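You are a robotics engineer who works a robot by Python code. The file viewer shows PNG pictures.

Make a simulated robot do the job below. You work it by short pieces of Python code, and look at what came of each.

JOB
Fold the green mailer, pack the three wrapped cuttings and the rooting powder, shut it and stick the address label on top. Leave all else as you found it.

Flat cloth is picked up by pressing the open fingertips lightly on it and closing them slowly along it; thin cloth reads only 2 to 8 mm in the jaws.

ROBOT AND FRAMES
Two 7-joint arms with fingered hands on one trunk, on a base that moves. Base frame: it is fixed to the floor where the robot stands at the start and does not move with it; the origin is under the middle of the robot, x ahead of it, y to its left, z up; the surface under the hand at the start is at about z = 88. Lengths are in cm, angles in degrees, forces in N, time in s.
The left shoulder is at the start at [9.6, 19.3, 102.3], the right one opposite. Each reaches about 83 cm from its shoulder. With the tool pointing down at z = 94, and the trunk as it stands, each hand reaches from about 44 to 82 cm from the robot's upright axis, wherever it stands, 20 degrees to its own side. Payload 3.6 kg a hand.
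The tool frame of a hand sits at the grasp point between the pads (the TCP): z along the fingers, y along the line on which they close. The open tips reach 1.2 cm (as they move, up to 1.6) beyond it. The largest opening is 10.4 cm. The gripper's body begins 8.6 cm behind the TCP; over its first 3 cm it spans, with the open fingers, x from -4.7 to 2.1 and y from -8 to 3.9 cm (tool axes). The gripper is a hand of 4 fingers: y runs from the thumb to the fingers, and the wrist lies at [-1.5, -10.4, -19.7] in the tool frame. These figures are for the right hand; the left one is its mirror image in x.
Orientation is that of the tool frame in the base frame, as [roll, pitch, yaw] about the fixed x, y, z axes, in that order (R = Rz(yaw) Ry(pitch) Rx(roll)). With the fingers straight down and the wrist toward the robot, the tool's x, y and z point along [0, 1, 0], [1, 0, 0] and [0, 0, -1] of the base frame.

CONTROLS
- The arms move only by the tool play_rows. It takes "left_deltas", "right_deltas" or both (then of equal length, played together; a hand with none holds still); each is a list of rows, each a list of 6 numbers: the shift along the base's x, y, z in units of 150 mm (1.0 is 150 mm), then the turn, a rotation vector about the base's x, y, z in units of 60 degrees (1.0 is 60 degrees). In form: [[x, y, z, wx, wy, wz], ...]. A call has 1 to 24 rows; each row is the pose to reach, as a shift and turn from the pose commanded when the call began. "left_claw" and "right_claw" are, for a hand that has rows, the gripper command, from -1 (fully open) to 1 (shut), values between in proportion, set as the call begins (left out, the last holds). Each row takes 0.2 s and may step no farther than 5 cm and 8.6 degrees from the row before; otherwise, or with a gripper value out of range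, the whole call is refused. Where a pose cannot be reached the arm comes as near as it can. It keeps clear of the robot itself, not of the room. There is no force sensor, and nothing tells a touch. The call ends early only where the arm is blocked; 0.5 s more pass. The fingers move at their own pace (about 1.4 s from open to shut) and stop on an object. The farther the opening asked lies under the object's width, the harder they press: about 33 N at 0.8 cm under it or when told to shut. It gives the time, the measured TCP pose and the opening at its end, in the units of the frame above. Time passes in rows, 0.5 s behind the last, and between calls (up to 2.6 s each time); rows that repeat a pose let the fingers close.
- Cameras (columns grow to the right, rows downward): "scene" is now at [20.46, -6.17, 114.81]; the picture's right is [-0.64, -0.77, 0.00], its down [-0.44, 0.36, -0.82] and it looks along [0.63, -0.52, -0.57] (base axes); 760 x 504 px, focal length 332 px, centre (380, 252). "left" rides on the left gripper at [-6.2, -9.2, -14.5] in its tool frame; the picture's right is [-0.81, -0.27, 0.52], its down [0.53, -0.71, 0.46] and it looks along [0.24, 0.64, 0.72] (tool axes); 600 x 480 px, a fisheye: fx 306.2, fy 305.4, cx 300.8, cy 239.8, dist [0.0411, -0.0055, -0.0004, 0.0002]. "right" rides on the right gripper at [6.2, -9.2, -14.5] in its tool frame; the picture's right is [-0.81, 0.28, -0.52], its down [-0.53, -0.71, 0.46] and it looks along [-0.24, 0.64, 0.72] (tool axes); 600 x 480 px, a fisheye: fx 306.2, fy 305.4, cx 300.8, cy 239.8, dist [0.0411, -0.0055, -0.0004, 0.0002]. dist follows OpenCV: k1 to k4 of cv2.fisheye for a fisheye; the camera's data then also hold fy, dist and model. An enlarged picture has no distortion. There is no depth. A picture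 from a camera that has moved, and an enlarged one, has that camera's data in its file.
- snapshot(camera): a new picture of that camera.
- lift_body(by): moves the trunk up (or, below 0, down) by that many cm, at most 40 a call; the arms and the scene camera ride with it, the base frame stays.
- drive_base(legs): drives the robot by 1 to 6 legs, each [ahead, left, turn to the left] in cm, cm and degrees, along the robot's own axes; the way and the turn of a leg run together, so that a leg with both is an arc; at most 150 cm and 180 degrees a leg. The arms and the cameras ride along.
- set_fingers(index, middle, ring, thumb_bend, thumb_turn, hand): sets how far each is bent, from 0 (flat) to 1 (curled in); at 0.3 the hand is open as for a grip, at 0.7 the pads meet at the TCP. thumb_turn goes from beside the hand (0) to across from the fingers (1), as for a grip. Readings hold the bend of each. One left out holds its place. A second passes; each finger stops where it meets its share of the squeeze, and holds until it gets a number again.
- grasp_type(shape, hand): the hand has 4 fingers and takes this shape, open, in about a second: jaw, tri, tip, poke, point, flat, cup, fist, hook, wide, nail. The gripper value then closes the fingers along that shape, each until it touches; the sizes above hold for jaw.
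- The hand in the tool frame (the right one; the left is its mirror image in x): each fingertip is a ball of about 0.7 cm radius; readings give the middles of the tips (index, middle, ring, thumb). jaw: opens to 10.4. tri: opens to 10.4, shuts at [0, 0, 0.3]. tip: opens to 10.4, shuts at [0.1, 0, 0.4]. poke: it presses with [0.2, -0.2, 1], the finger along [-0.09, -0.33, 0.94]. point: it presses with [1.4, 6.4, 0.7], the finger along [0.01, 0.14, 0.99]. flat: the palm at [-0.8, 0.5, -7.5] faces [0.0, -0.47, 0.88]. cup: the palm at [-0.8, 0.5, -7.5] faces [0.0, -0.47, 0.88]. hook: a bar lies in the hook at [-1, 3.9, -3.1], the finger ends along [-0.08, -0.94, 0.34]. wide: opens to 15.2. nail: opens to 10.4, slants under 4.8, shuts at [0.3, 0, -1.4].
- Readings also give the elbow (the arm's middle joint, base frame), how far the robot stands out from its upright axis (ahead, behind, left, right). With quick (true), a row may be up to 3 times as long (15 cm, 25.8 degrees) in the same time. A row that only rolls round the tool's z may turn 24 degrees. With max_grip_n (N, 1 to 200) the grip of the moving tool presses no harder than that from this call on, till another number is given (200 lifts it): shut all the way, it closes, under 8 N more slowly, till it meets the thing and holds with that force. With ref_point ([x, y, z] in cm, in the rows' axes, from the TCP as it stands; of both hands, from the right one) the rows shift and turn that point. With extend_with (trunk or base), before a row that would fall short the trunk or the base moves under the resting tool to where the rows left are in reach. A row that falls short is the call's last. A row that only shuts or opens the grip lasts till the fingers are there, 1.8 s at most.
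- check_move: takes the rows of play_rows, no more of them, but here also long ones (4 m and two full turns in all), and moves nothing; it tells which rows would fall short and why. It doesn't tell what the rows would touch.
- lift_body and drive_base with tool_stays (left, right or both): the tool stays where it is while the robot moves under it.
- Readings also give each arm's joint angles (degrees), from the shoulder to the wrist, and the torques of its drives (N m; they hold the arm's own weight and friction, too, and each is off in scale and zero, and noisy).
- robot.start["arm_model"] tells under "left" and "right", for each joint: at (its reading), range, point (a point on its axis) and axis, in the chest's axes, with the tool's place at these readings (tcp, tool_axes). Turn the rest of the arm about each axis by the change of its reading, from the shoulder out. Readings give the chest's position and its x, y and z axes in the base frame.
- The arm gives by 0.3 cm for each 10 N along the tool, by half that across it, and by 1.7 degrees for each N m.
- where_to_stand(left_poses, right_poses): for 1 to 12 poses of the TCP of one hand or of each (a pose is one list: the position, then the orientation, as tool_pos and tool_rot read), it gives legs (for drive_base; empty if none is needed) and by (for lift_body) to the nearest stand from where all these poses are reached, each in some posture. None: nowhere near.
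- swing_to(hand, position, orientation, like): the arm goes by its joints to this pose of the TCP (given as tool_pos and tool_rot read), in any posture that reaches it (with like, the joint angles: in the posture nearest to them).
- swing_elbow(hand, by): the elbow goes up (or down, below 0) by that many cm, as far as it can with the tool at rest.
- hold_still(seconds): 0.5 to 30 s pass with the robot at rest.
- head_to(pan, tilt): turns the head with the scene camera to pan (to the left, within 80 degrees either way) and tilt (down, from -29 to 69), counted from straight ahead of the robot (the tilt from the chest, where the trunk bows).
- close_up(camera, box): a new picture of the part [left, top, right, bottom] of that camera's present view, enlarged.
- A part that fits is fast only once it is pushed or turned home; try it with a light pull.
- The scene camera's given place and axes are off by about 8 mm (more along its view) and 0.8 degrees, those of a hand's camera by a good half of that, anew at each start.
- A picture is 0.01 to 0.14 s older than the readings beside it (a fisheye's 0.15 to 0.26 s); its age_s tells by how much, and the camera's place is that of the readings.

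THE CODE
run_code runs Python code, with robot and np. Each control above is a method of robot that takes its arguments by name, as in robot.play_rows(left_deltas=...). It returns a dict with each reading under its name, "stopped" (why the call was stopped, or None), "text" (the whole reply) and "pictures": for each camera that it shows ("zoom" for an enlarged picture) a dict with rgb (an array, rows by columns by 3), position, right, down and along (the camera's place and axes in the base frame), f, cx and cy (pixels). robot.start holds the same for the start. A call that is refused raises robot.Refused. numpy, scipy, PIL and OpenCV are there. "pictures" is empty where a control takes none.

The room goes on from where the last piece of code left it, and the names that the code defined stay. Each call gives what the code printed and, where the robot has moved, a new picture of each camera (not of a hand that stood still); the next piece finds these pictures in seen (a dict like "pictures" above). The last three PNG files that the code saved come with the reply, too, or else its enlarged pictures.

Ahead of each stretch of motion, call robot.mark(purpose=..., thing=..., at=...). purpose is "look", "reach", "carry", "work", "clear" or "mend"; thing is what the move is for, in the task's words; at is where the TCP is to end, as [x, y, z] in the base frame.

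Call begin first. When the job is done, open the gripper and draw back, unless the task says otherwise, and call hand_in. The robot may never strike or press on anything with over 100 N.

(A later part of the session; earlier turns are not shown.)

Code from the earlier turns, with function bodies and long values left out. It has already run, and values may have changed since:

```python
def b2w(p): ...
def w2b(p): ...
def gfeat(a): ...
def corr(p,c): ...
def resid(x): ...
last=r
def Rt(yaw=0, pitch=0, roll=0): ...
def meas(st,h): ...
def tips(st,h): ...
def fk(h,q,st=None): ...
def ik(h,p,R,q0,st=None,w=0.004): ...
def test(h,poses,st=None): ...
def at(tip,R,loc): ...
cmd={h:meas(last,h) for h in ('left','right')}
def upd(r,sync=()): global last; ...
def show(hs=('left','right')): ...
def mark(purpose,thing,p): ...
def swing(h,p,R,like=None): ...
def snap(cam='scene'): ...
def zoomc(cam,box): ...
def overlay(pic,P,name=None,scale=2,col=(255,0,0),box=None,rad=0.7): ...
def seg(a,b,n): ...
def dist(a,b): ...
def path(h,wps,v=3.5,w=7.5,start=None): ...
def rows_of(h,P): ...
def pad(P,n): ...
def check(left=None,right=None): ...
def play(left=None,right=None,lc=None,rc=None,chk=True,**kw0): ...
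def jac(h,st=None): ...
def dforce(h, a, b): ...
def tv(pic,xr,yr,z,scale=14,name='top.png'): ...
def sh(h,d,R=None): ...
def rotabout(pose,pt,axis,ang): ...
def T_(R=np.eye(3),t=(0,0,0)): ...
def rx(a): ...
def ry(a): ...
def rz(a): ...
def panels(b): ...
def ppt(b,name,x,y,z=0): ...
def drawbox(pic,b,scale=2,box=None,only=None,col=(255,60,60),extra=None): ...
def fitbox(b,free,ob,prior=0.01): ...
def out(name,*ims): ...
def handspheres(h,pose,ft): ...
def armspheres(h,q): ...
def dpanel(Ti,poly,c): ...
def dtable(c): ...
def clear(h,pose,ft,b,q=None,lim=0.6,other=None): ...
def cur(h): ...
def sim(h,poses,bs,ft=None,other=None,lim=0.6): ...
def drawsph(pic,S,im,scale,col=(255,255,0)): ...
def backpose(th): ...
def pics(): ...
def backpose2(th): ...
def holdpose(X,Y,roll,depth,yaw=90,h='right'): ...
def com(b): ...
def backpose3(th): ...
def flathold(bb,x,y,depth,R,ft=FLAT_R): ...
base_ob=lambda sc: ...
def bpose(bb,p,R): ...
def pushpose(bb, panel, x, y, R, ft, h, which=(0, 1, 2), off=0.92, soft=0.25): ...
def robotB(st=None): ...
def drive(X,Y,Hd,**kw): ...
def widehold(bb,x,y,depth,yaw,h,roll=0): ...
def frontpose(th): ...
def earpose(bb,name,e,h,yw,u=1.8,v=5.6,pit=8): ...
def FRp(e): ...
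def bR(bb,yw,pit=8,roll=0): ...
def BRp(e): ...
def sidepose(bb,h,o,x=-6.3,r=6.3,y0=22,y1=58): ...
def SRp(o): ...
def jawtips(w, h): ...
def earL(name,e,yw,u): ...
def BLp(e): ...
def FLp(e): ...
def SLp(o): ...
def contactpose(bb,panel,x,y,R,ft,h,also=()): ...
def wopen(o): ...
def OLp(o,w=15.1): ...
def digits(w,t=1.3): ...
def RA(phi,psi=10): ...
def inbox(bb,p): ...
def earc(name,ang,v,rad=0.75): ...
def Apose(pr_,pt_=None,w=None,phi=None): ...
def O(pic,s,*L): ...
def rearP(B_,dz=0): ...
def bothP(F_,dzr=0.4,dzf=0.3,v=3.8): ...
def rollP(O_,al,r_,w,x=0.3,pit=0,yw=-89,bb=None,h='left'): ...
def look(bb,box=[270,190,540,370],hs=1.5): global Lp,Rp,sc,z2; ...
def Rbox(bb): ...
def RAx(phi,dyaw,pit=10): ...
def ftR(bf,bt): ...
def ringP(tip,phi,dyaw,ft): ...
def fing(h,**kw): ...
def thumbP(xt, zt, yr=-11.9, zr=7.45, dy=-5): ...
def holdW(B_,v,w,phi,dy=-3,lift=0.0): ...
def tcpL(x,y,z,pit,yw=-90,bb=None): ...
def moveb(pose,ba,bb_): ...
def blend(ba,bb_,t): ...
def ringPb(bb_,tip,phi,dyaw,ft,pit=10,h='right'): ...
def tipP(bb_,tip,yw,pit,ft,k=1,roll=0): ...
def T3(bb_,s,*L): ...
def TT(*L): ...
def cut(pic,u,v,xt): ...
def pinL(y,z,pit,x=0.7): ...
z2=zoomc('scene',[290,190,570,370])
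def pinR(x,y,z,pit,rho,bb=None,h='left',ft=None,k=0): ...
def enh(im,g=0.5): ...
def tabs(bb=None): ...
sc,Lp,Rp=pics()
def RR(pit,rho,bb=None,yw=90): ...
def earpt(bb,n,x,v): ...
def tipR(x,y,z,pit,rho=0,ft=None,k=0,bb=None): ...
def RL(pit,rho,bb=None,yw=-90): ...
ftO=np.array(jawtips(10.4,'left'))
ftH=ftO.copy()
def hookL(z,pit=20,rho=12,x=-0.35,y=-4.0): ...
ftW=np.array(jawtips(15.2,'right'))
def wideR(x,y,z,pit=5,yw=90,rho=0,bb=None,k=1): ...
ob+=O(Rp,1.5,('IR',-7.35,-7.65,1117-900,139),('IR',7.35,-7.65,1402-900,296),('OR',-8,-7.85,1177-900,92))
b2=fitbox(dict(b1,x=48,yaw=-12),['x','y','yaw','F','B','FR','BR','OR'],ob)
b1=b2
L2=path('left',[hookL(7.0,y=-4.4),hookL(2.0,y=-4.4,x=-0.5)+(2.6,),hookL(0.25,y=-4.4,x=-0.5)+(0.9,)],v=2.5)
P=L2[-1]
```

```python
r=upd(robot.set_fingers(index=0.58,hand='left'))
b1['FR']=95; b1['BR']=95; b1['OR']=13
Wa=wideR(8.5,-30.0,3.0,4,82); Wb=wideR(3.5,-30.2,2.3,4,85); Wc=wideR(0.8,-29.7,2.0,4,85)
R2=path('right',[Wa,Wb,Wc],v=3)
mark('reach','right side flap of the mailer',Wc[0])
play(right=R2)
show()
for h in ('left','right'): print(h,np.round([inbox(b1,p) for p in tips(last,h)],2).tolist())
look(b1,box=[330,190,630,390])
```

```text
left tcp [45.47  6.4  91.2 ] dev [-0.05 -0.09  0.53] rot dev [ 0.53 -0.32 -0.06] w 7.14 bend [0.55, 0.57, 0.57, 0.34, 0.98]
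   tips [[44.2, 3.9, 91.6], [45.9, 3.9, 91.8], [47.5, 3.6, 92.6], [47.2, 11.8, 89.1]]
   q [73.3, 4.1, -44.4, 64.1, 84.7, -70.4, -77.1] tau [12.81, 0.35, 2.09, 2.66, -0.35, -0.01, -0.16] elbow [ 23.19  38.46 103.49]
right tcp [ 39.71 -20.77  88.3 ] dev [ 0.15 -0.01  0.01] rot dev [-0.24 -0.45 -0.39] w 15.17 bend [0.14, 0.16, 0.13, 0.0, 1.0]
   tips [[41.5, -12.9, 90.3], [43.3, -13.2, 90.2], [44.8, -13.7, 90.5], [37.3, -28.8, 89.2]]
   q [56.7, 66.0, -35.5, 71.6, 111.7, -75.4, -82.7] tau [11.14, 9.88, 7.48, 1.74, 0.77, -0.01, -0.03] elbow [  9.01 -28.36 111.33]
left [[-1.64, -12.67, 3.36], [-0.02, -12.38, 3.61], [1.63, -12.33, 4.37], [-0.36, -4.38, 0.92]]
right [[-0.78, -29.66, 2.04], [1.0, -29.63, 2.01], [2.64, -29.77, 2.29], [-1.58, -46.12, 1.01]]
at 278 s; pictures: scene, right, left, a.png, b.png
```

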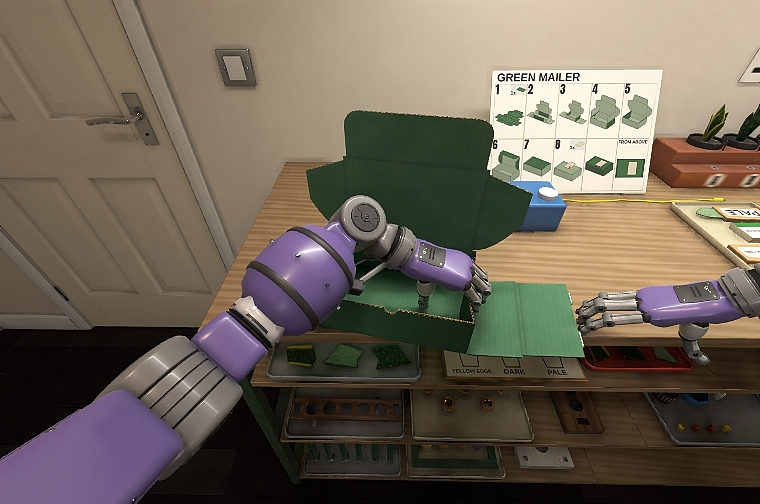

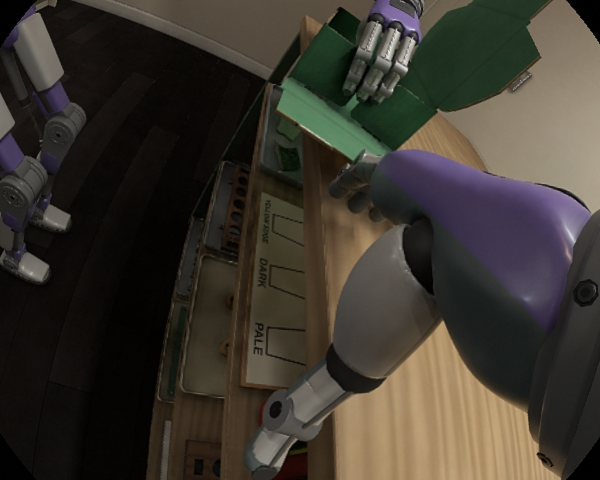

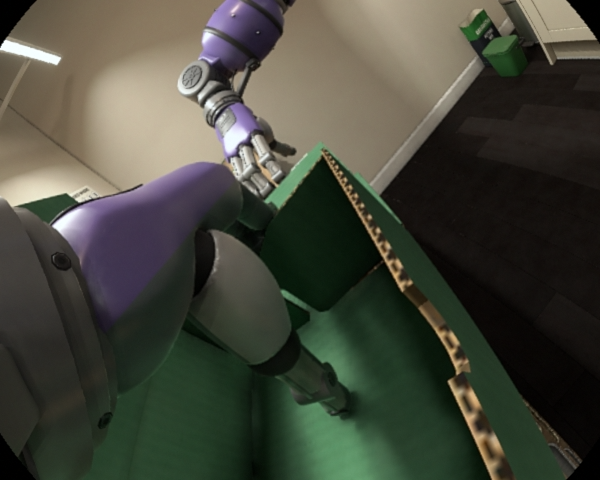

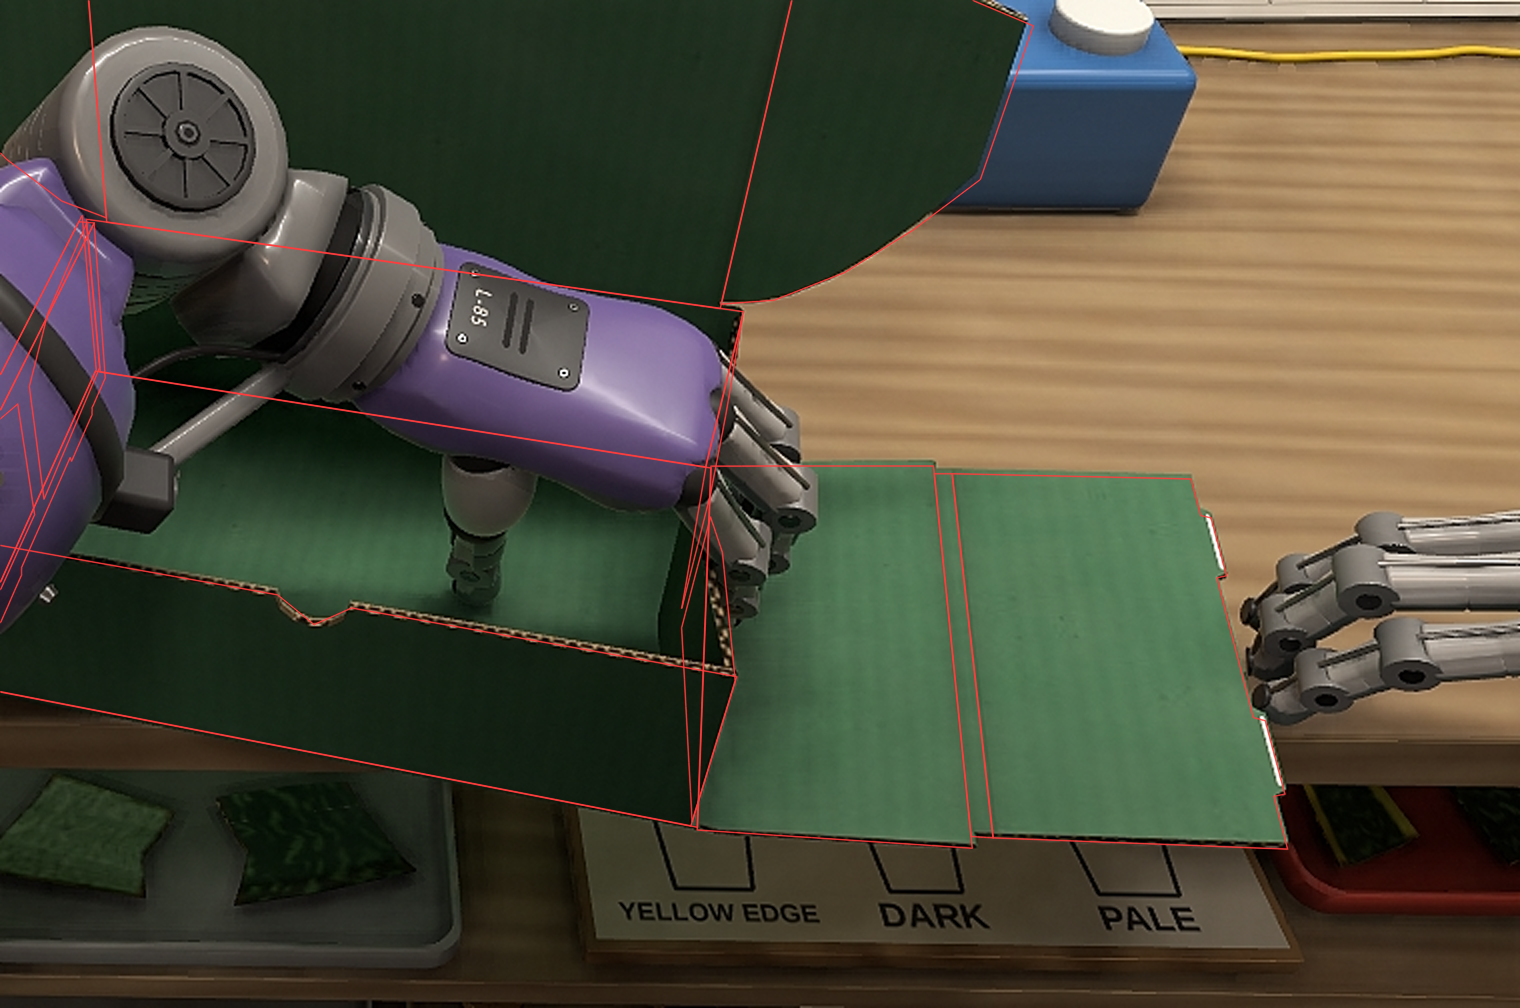

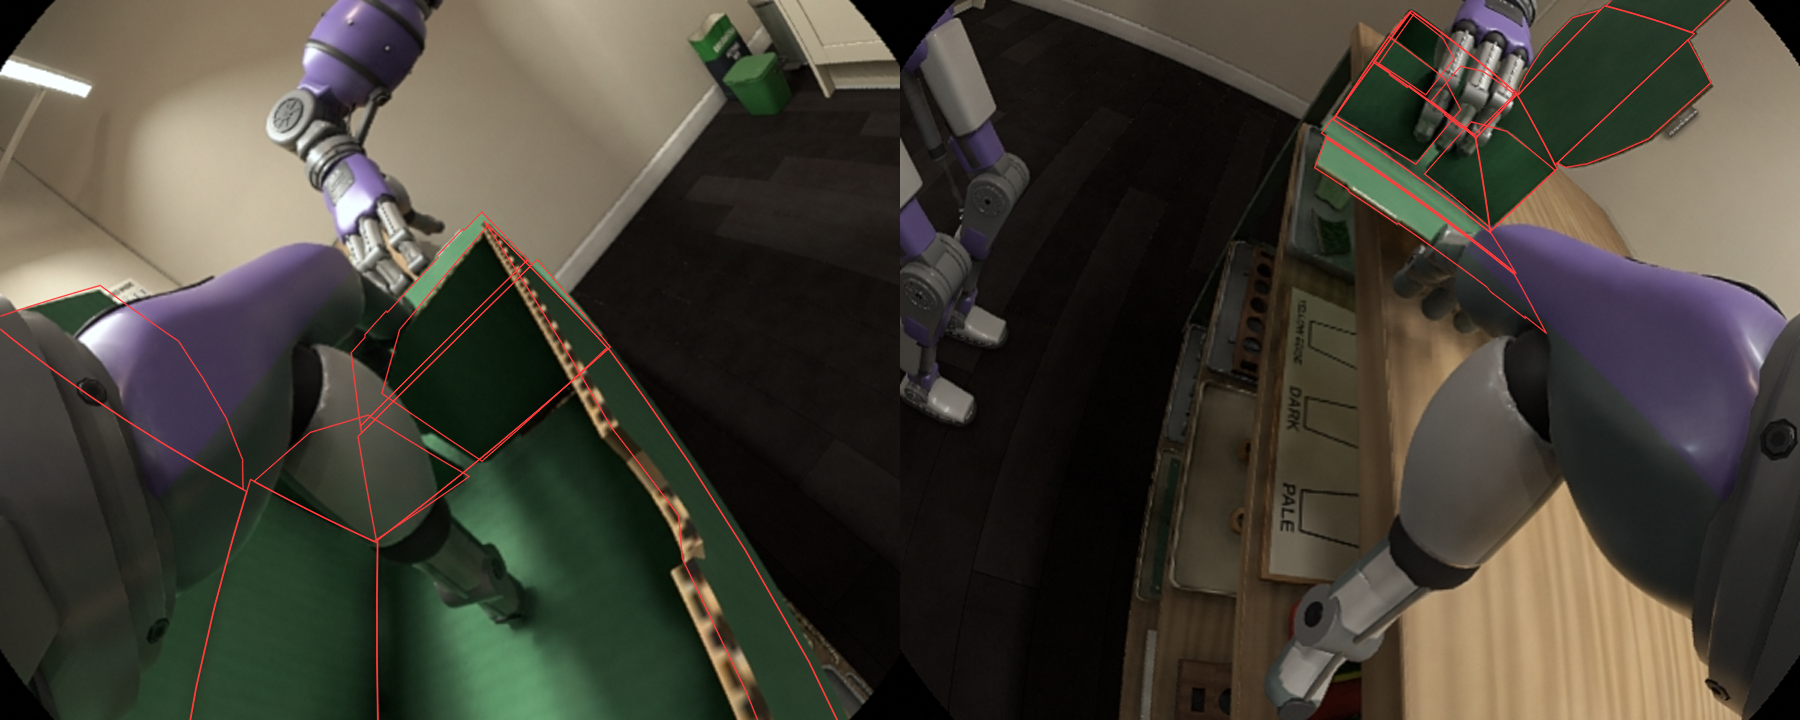

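```python
tr=[(-27.4,2.0,85),(-25.4,3.1,86),(-23.2,4.4,87),(-20.8,5.2,88),(-18.5,5.6,89),(-16.8,5.8,90),(-15.7,5.8,90)]
R2=[wideR(0.3,y,z,4,yw) for y,z,yw in tr]
mark('work','right side flap of the mailer: raise it',R2[-1][0])
play(right=R2)
show()
for h in ('left','right'): print(h,np.round([inbox(b1,p) for p in tips(last,h)],2).tolist())
look(dict(b1,OR=67,SR=5,IR=5),box=[330,170,630,370])
```

```text
left tcp [45.56  6.75 91.07] dev [0.03 0.27 0.4 ] rot dev [ 0.84 -0.28  0.  ] w 7.52 bend [0.57, 0.59, 0.57, 0.28, 0.98]
   tips [[44.3, 4.6, 91.4], [46.1, 4.5, 91.7], [47.6, 3.9, 92.4], [47.5, 12.8, 89.1]]
   q [73.6, 4.3, -44.4, 64.3, 84.6, -70.6, -76.9] tau [12.93, -2.79, 2.02, 3.84, 0.74, 0.26, -0.04] elbow [ 23.51  38.71 103.17]
right tcp [42.85 -7.33 92.23] dev [ 0.17 -0.09  0.14] rot dev [ 0.62 -0.44 -0.28] w 15.2 bend [0.14, 0.14, 0.13, 0.0, 1.0]
   tips [[43.9, 0.7, 94.3], [45.7, 0.6, 94.4], [47.3, 0.1, 94.5], [41.1, -15.6, 93.0]]
   q [66.7, 57.4, -40.7, 85.6, 102.7, -74.1, -63.4] tau [11.73, 5.25, 6.03, 3.64, 0.69, 0.12, -0.01] elbow [ 13.53 -25.76 109.72]
left [[-1.68, -12.02, 3.15], [0.11, -11.74, 3.49], [1.64, -11.97, 4.23], [-0.26, -3.34, 0.88]]
right [[-1.24, -15.92, 6.08], [0.5, -15.61, 6.19], [2.18, -15.72, 6.33], [-0.58, -32.36, 4.82]]
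at 280 s; pictures: scene, right, left, a.png, b.png
```

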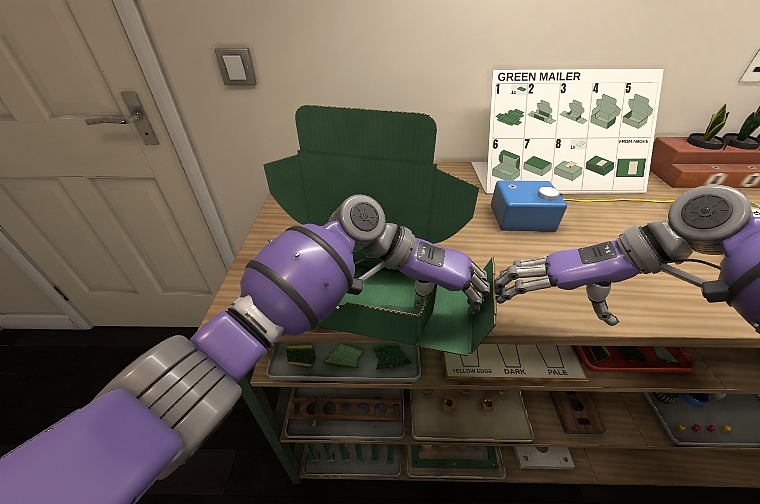

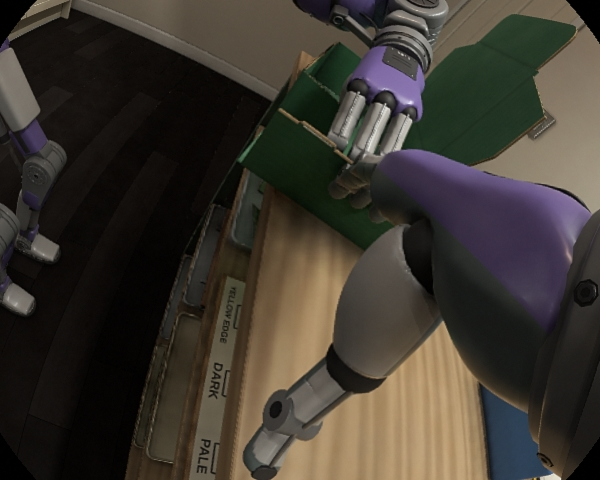

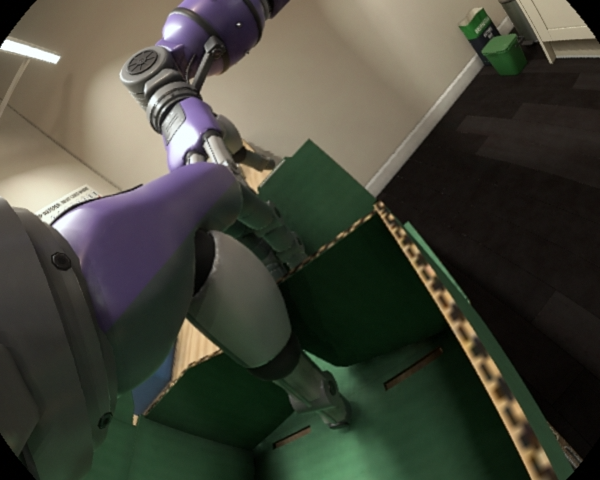

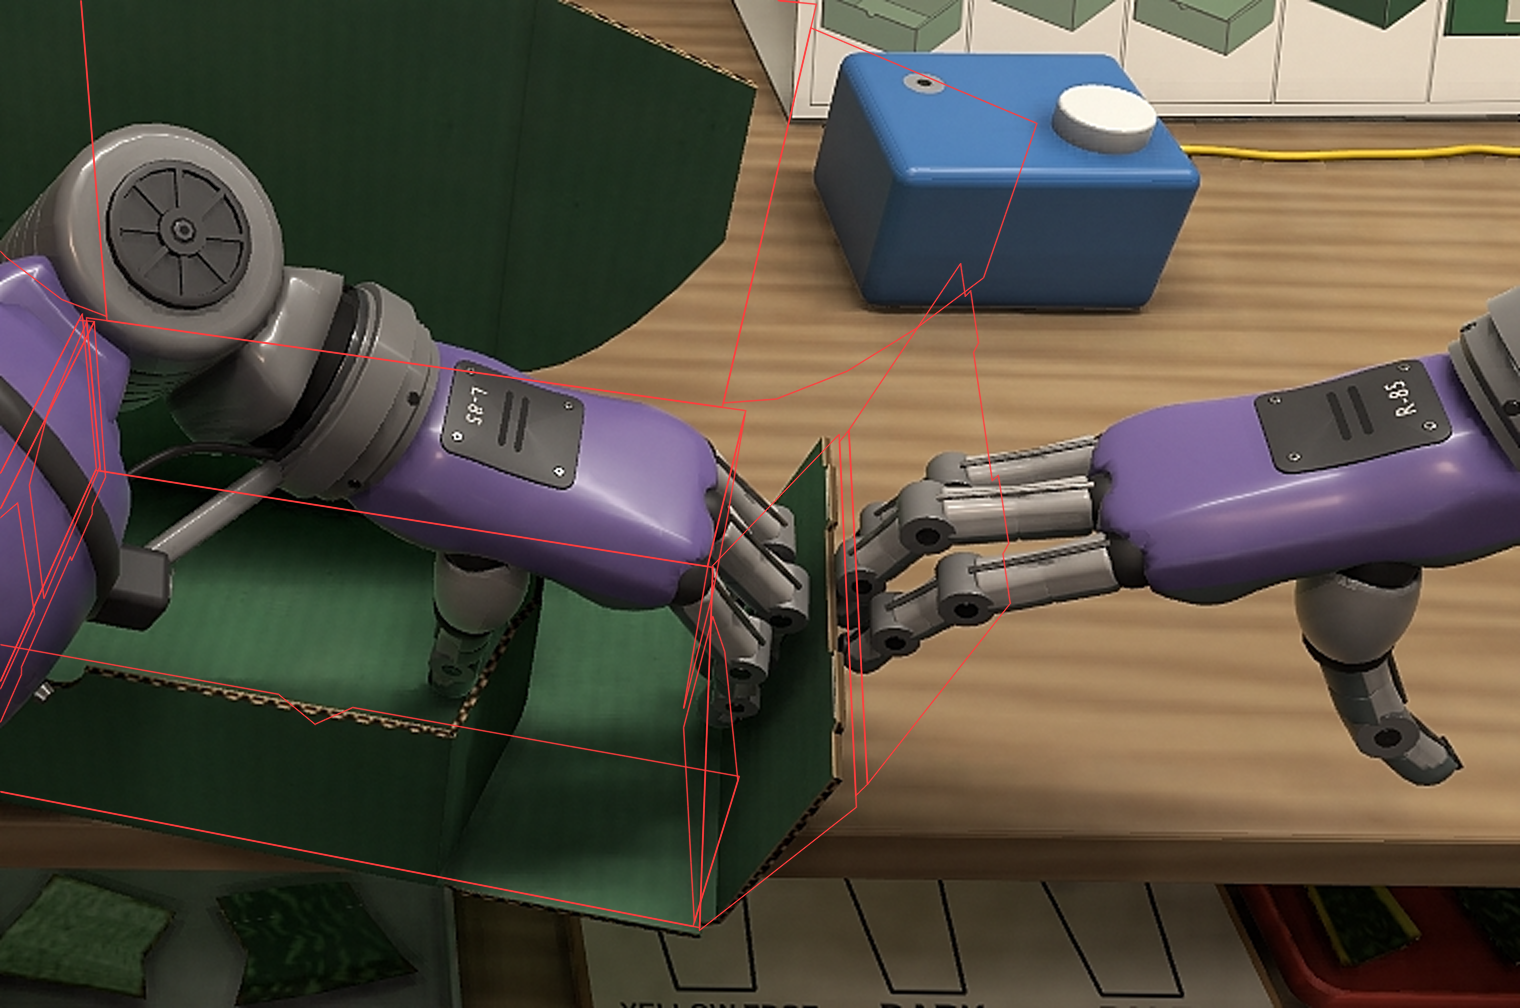

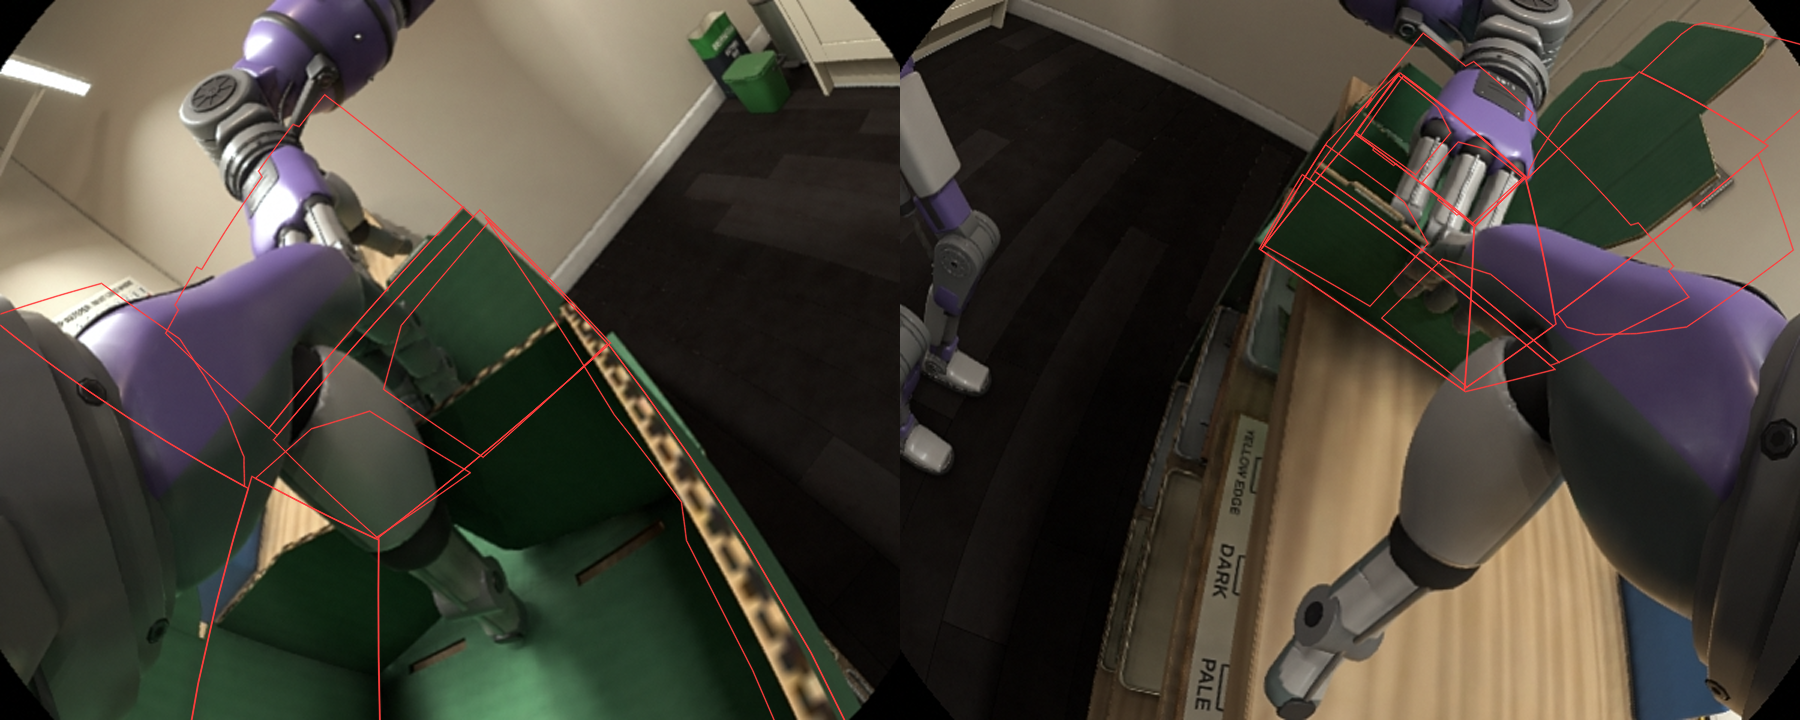

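```python
ob=O(z2,2,('base',-7.9,-12.2,441,884),('F',-7.8,-12,455,734),('OR',-8,-7.85,700,934),('IR',-7.35,-7.65,840,779),('IR',7.35,-7.65,824,438),('DR',6.7,-6.9,725,241),('DR',12.3,-6.9,755,88),('F',-7.8,-1.1,88,668))
ob+=O(Lp,1.5,('F',-7.8,-12,568,308),('B',7.8,-12,216,622),('base',7.9,-12,385,675),('IR',-7.35,-7.65,464,209),('FR',-0.3,-7.4,520,549),('base',-2.6,-11.6,578,580),('base',-5.6,-11.6,662,525),('base',2.6,-11.6,465,643),('base',5.6,-11.6,412,668))
ob+=O(Rp,1.5,('OR',-8,-7.85,1258-900,240),('IR',-7.35,-7.65,1318-900,165),('DR',12.3,-6.9,1703-900,115),('DR',6.7,-6.9,1713-900,182))
b2=fitbox(dict(b1,y=24,x=50,OR=5,SR=35,IR=35,FR=65),['x','y','yaw','F','B','FR','OR','SR','IR'],ob)
b2['BR']=65
for h in ('left','right'): print(h,np.round([inbox(b2,p) for p in tips(last,h)],2).tolist())
out('a.png',drawbox(z2,b2,2)); out('b.png',drawbox(Lp,b2,1.5),drawbox(Rp,b2,1.5))
print(clear('left',meas(last,'left'),last['left_fingertips'],b2,np.array(last['left_joint angles']),lim=3))
print(clear('right',meas(last,'right'),last['right_fingertips'],b2,np.array(last['right_joint angles']),lim=3))
```

```text
{'x': 49.71, 'y': 23.82, 'yaw': -11.73, 'F': 89.06, 'B': 92.99, 'FR': 75.18, 'OR': 2.95, 'SR': -0.69, 'IR': 72.44} res [ 0.8  0.3  0.6  0.3  0.4  4.5  5.3  0.3  3.4  2.3  1.6  0.7  1.5  3.8  2.5  3.6  4.2  0.6  0.4 29.1 68.2]
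left [[-1.35, -19.95, 3.15], [0.44, -19.69, 3.49], [1.97, -19.92, 4.23], [0.12, -11.28, 0.88]]
right [[-0.94, -23.85, 6.08], [0.8, -23.56, 6.19], [2.48, -23.68, 6.33], [-0.39, -40.3, 4.82]]
['base:th_100 0.1in', 'F:cam 2.5out', 'FR:th_25 0.8in', 'OR:th_100 0.5in', 'SR:f0_100 2.0in', 'IR:f0_75 0.2in', 'TABLE:th_100 0.4']
['IR:f1_100 0.4out']
at 280 s; pictures: a.png, b.png
```

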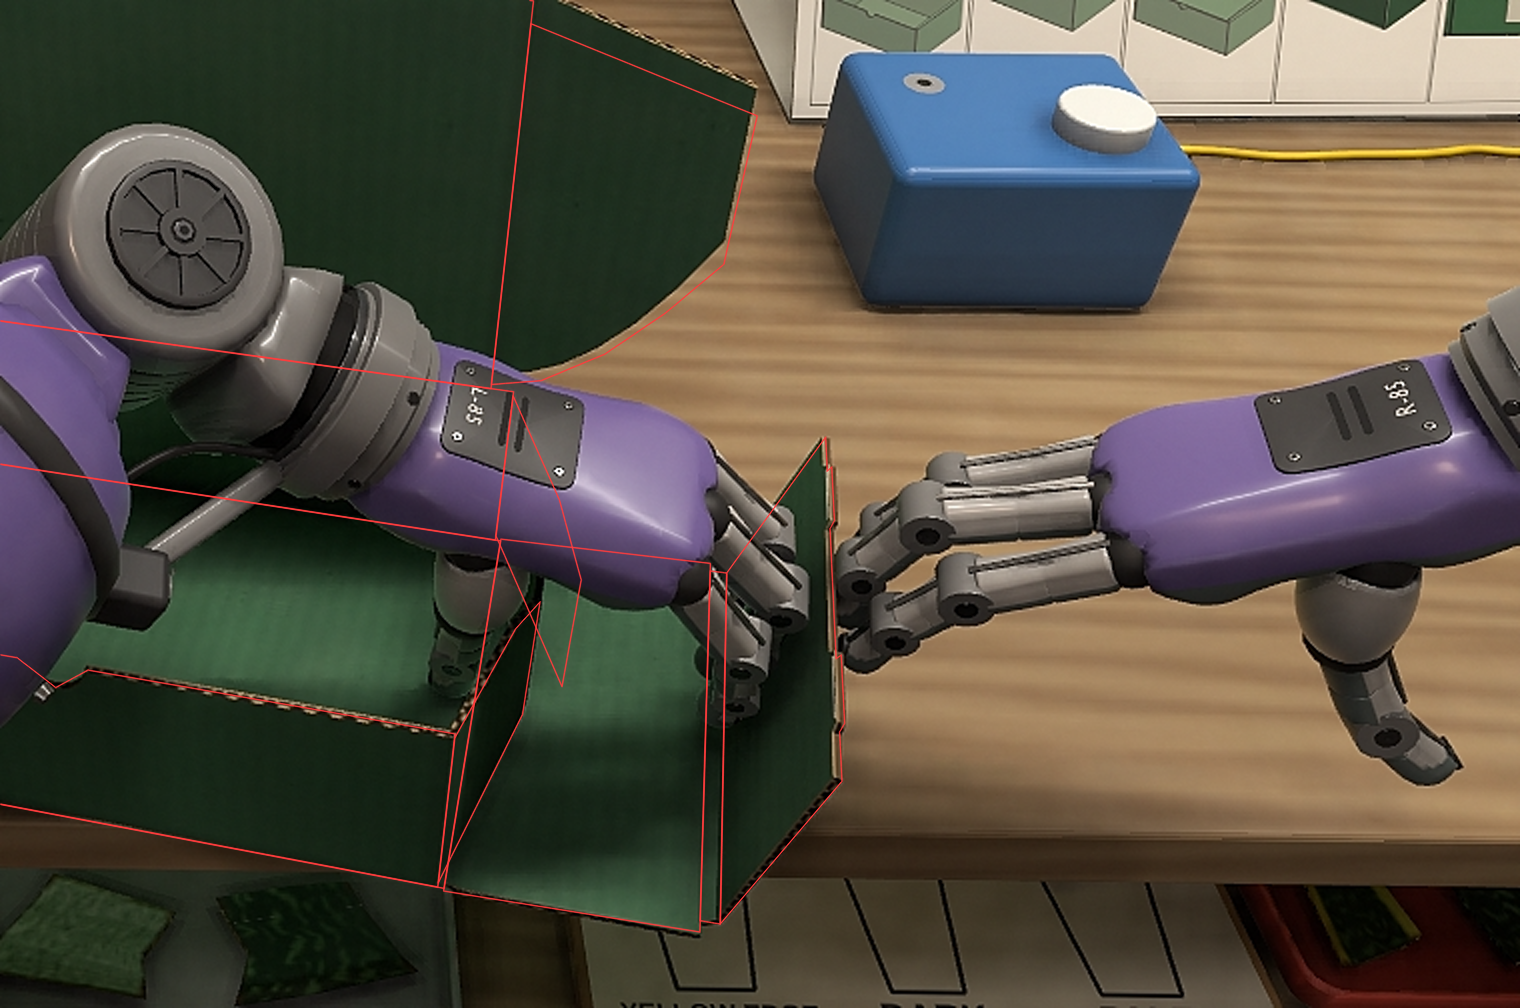

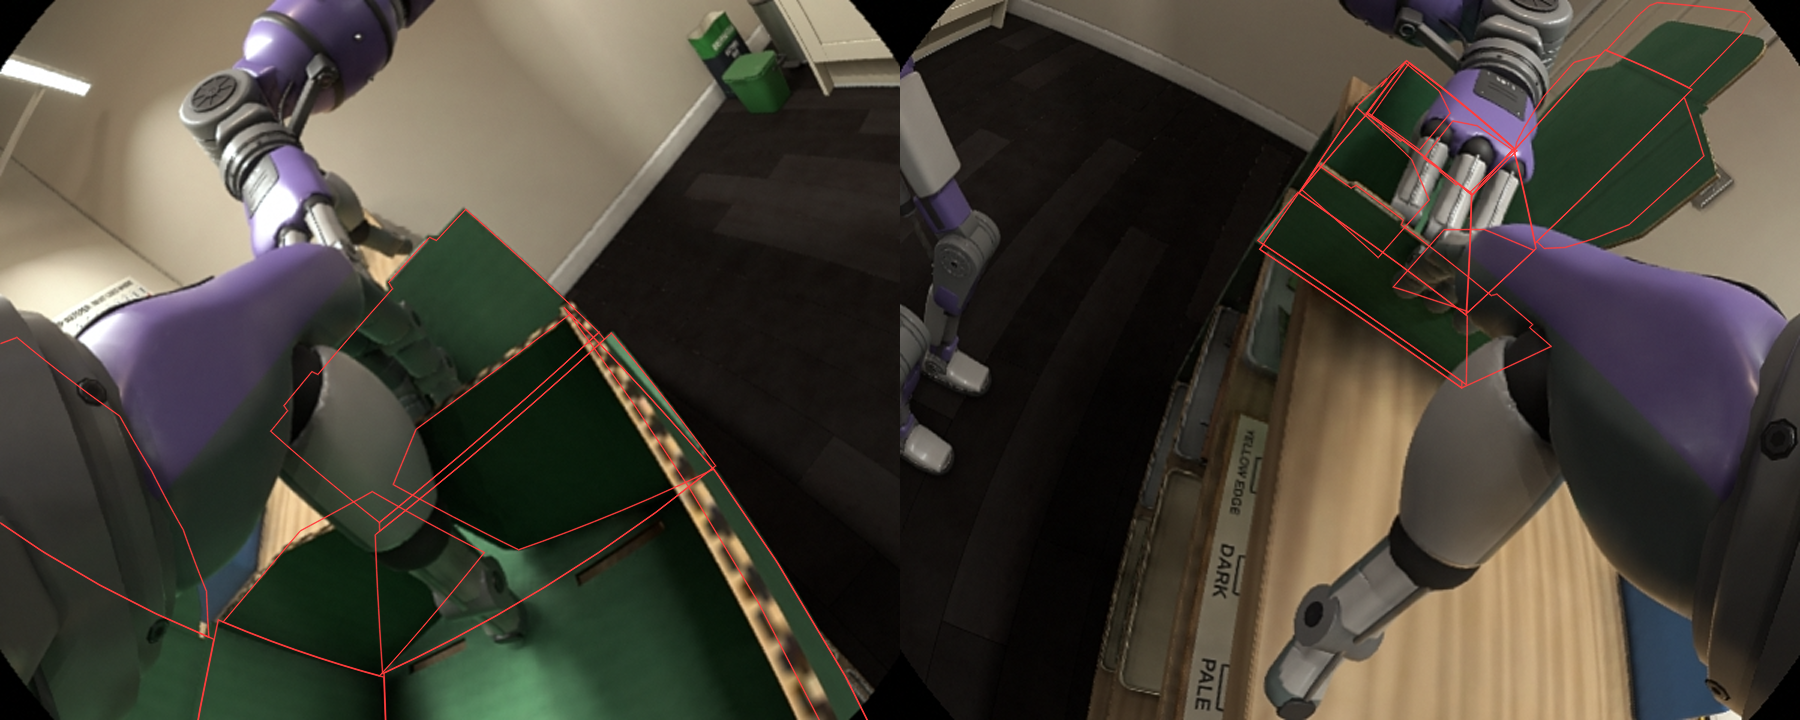

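```python
b1=dict(b2,B=90.5,BR=75,SR=5,IR=30)
ftO=np.array(jawtips(8.0,'left')); ftH=ftO.copy(); ftH[:3]=np.array(jawtips(2.6,'left'))[:3]
def hookL(z,pit=14,rho=12,x=-0.5,y=-6.3):
    R=RL(pit,rho); return (ppt(b1,'base',x,y,z)-R@ftO[3],R)
P=hookL(0.8)
for f in (ftO,ftH): print(np.round([inbox(b1,P[0]+P[1]@t) for t in f],2).tolist())
print(clear('left',P,ftO,b1,lim=1.5))
R1=path('right',[wideR(0.5,-26.0,4.2,4,88),wideR(0.5,-28.2,2.2,4,87)],v=2.0)
c=cmd['left']; Rb=Rbox(b1)
La=(c[0]+Rb@np.array([0,0.6,1.5]),c[1]); Lb=(hookL(2.0,y=-8.0)[0],RL(17,12))
Lc=hookL(1.6); Ld=hookL(-0.45)
ftn=np.array(last['left_fingertips'])
sim('left',[La,Lb],[b1]*3,ft=ftn,lim=1.5); sim('left',[Lb,Lc,Ld],[b1]*3,ft=ftO,lim=1.5)
print(len(R1))
```

```text
[[-1.5, -15.48, 2.84], [0.19, -15.49, 3.17], [1.7, -15.39, 3.9], [-0.5, -6.3, 0.8]]
[[-1.39, -12.83, 2.32], [0.3, -12.84, 2.65], [1.82, -12.74, 3.38], [-0.5, -6.3, 0.8]]
['base:th_100 0.0in', 'FR:f0_25 0.1out', 'BR:f2_75 0.7out', 'TABLE:th_100 0.3']
0 [45.6  7.1 92.2] e0.0 [ 76   6 -48  65  89 -69 -76] ['base:th_100 1.1in', 'FR:th_25 1.5in', 'OR:th_100 1.5in', 'TABLE:th_100 1.4']
1 [46.4 11.8 91.7] e0.0 [ 77  13 -49  68  91 -70 -76] ['base:th_100 1.0in', 'FR:f0_100 0.2out', 'BR:f1_100 -0.0out', 'TABLE:th_100 1.3']
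0 [46.4 11.8 91.7] e0.0 [ 75  11 -46  68  89 -72 -76] ['base:th_100 1.0in', 'TABLE:th_100 1.2']
1 [46.8 13.4 91.3] e0.0 [ 77  14 -49  69  89 -71 -75] ['base:th_100 0.8in', 'FR:f0_50 0.5out', 'BR:f2_100 0.8out', 'TABLE:th_100 1.1']
2 [46.8 13.4 89.3] e0.0 [ 76  14 -51  67  90 -69 -78] ['base:th_100 -0.5out', 'FR:f0_25 -0.9out', 'BR:f2_50 0.2out', 'OR:f0_100 0.7in', 'TABLE:th_100 -1.0']
4
at 280 s; pictures: none, as the robot has not moved
```

```python
kw=dict(pit=19,rho=8,x=-0.6)
P=hookL(0.8,y=-6.5,**kw)
for f in (ftO,ftH): print(np.round([inbox(b1,P[0]+P[1]@t) for t in f],2).tolist())
print(clear('left',P,ftO,b1,lim=1.5))
Lb=(hookL(2.0,y=-8.6,**kw)[0],RL(19,9)); Lc=hookL(1.6,y=-6.5,**kw); Ld=hookL(-0.35,y=-6.5,**kw)
print(clear('left',Lb,ftn,b1,lim=1.5))
mark('mend','right ears of the mailer: hook them again',Ld[0])
play(left=[cmd['left']]*3+[La]+seg(La,Lb,2),right=R1)
play(left=[Lb,Lc]+seg(Lc,Ld,2),lc=1-2*8.0/15.2)
show(('left',))
for h in ('left','right'): print(h,np.round([inbox(b1,p) for p in tips(last,h)],2).tolist())
look(b1,box=[300,190,600,390])
```

```text
[[-1.56, -15.45, 3.69], [0.15, -15.46, 3.9], [1.71, -15.33, 4.51], [-0.6, -6.5, 0.8]]
[[-1.46, -12.86, 2.93], [0.25, -12.87, 3.15], [1.81, -12.74, 3.76], [-0.6, -6.5, 0.8]]
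['base:th_100 0.0in', 'FR:f0_50 0.2out', 'BR:f2_75 0.6out', 'TABLE:th_100 0.3']
['base:th_100 1.2in', 'FR:f0_100 0.7out', 'BR:f1_100 0.3out', 'TABLE:th_100 1.4']
left tcp [46.61 13.45 90.9 ] dev [-0.1   0.06  1.11] rot dev [ 0.89 -0.59  0.28] w 8.1 bend [0.39, 0.4, 0.4, 0.38, 0.99]
   tips [[44.9, 9.1, 91.9], [46.6, 8.8, 92.1], [48.1, 8.6, 92.7], [47.7, 17.8, 89.2]]
   q [74.4, 10.0, -41.3, 62.9, 87.8, -77.1, -78.1] tau [7.88, 0.49, -0.85, 1.05, -1.12, 0.18, -0.4] elbow [ 23.03  41.76 103.84]
left [[-1.71, -15.38, 3.65], [-0.0, -15.35, 3.91], [1.55, -15.19, 4.53], [-0.74, -6.27, 0.98]]
right [[-1.26, -28.31, 2.1], [0.51, -28.26, 2.06], [2.17, -28.28, 2.33], [-1.4, -44.78, 1.01]]
at 284 s; pictures: scene, right, left, a.png, b.png
```

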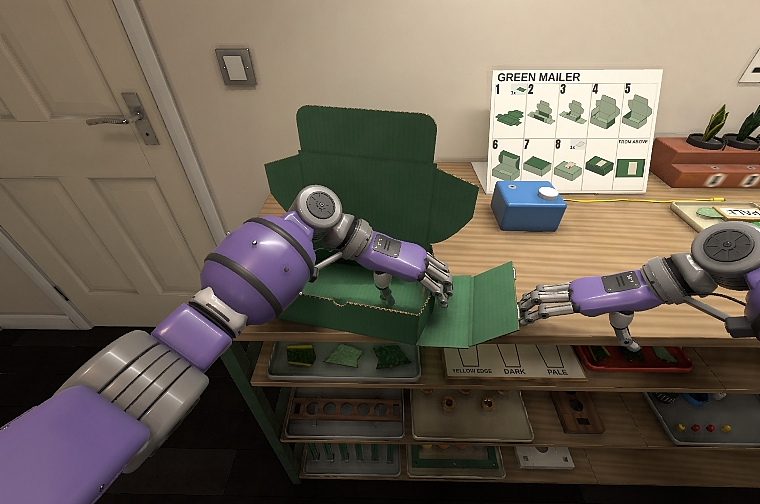

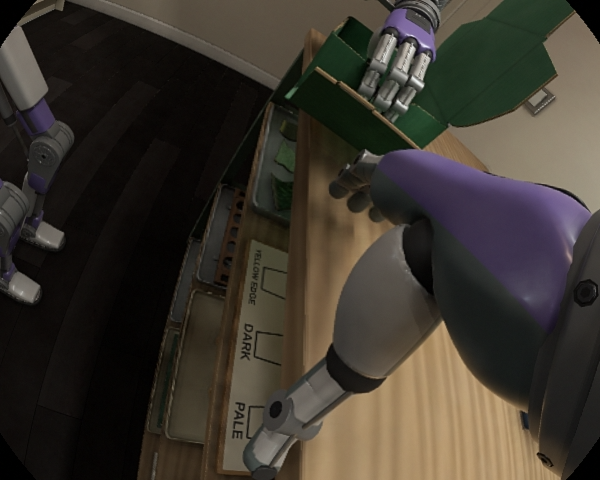

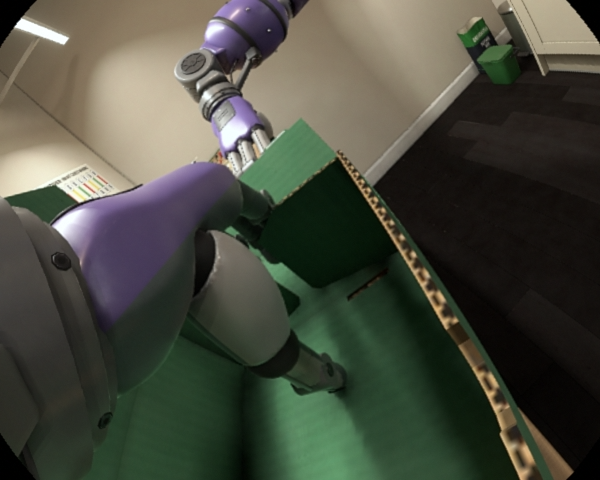

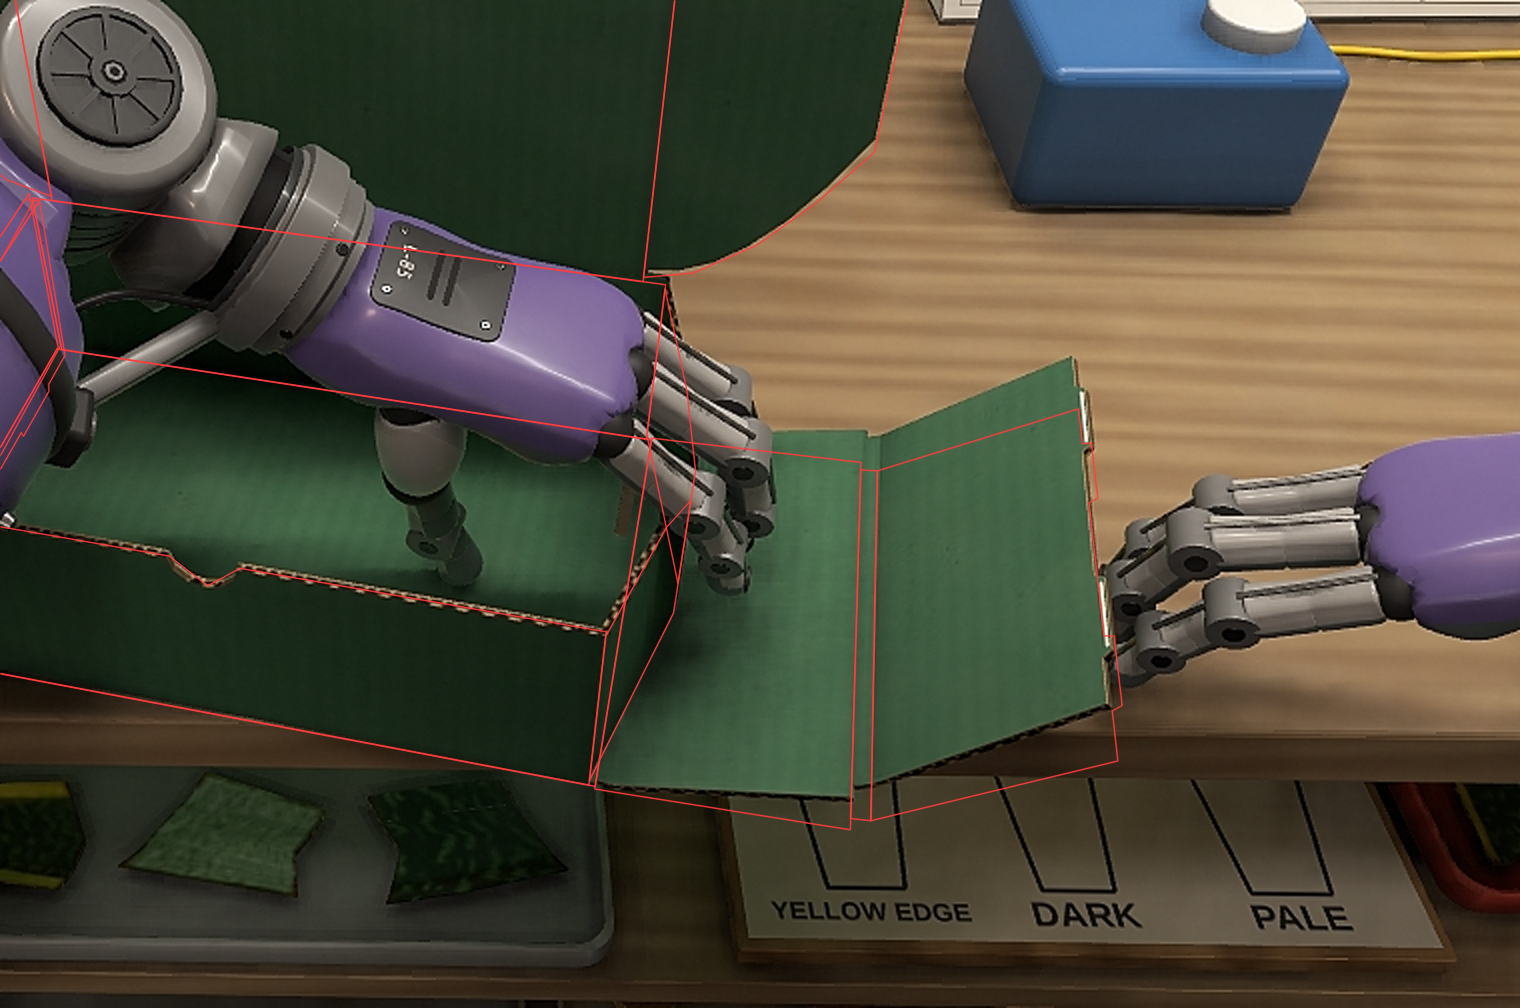

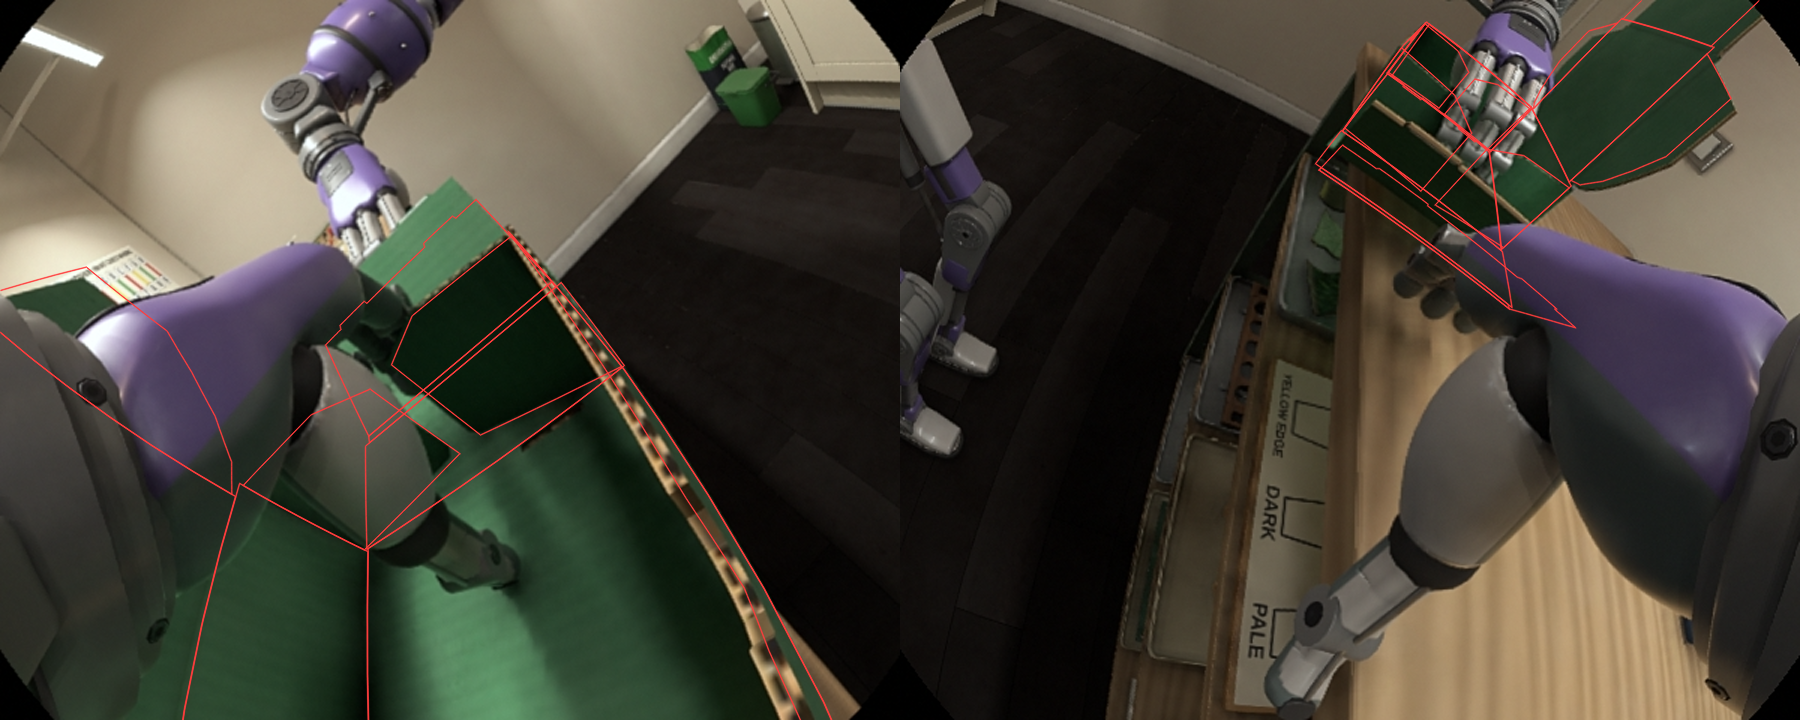

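```python
b1['x']+=0.1; b1['OR']=13; b1['SR']=5; b1['IR']=30
mark('work','right ears of the mailer: hold them folded in',cmd['left'][0])
r=upd(robot.set_fingers(index=0.57,middle=0.59,ring=0.6,hand='left'))
print(last['left_bend'],np.round([inbox(b1,p) for p in tips(last,'left')],2).tolist())
look(dict(b1,FR=93,BR=93),box=[300,190,600,390])
for O_ in (13,20,30,40,50,60,65):
    bb=dict(b1,OR=O_); P=contactpose(bb,'IR',0.3,-2.0,RR(4,0,yw=89),ftW,'right')
    print(O_,np.round(inbox(b1,P[0]+P[1]@ftW[1]),2))
```

```text
[0.55, 0.59, 0.6, 0.42, 1.0] [[-1.7, -13.56, 3.11], [0.01, -13.0, 3.27], [1.56, -12.8, 3.62], [-0.85, -6.34, 1.17]]
13 [  0.24 -23.5    1.76]
20 [  0.27 -22.79   3.41]
30 [  0.31 -21.64   5.38]
40 [  0.35 -20.21   7.03]
50 [  0.39 -18.7    8.33]
60 [  0.43 -17.15   9.34]
65 [  0.45 -16.32   9.74]
at 286 s; pictures: scene, left, a.png, b.png
```

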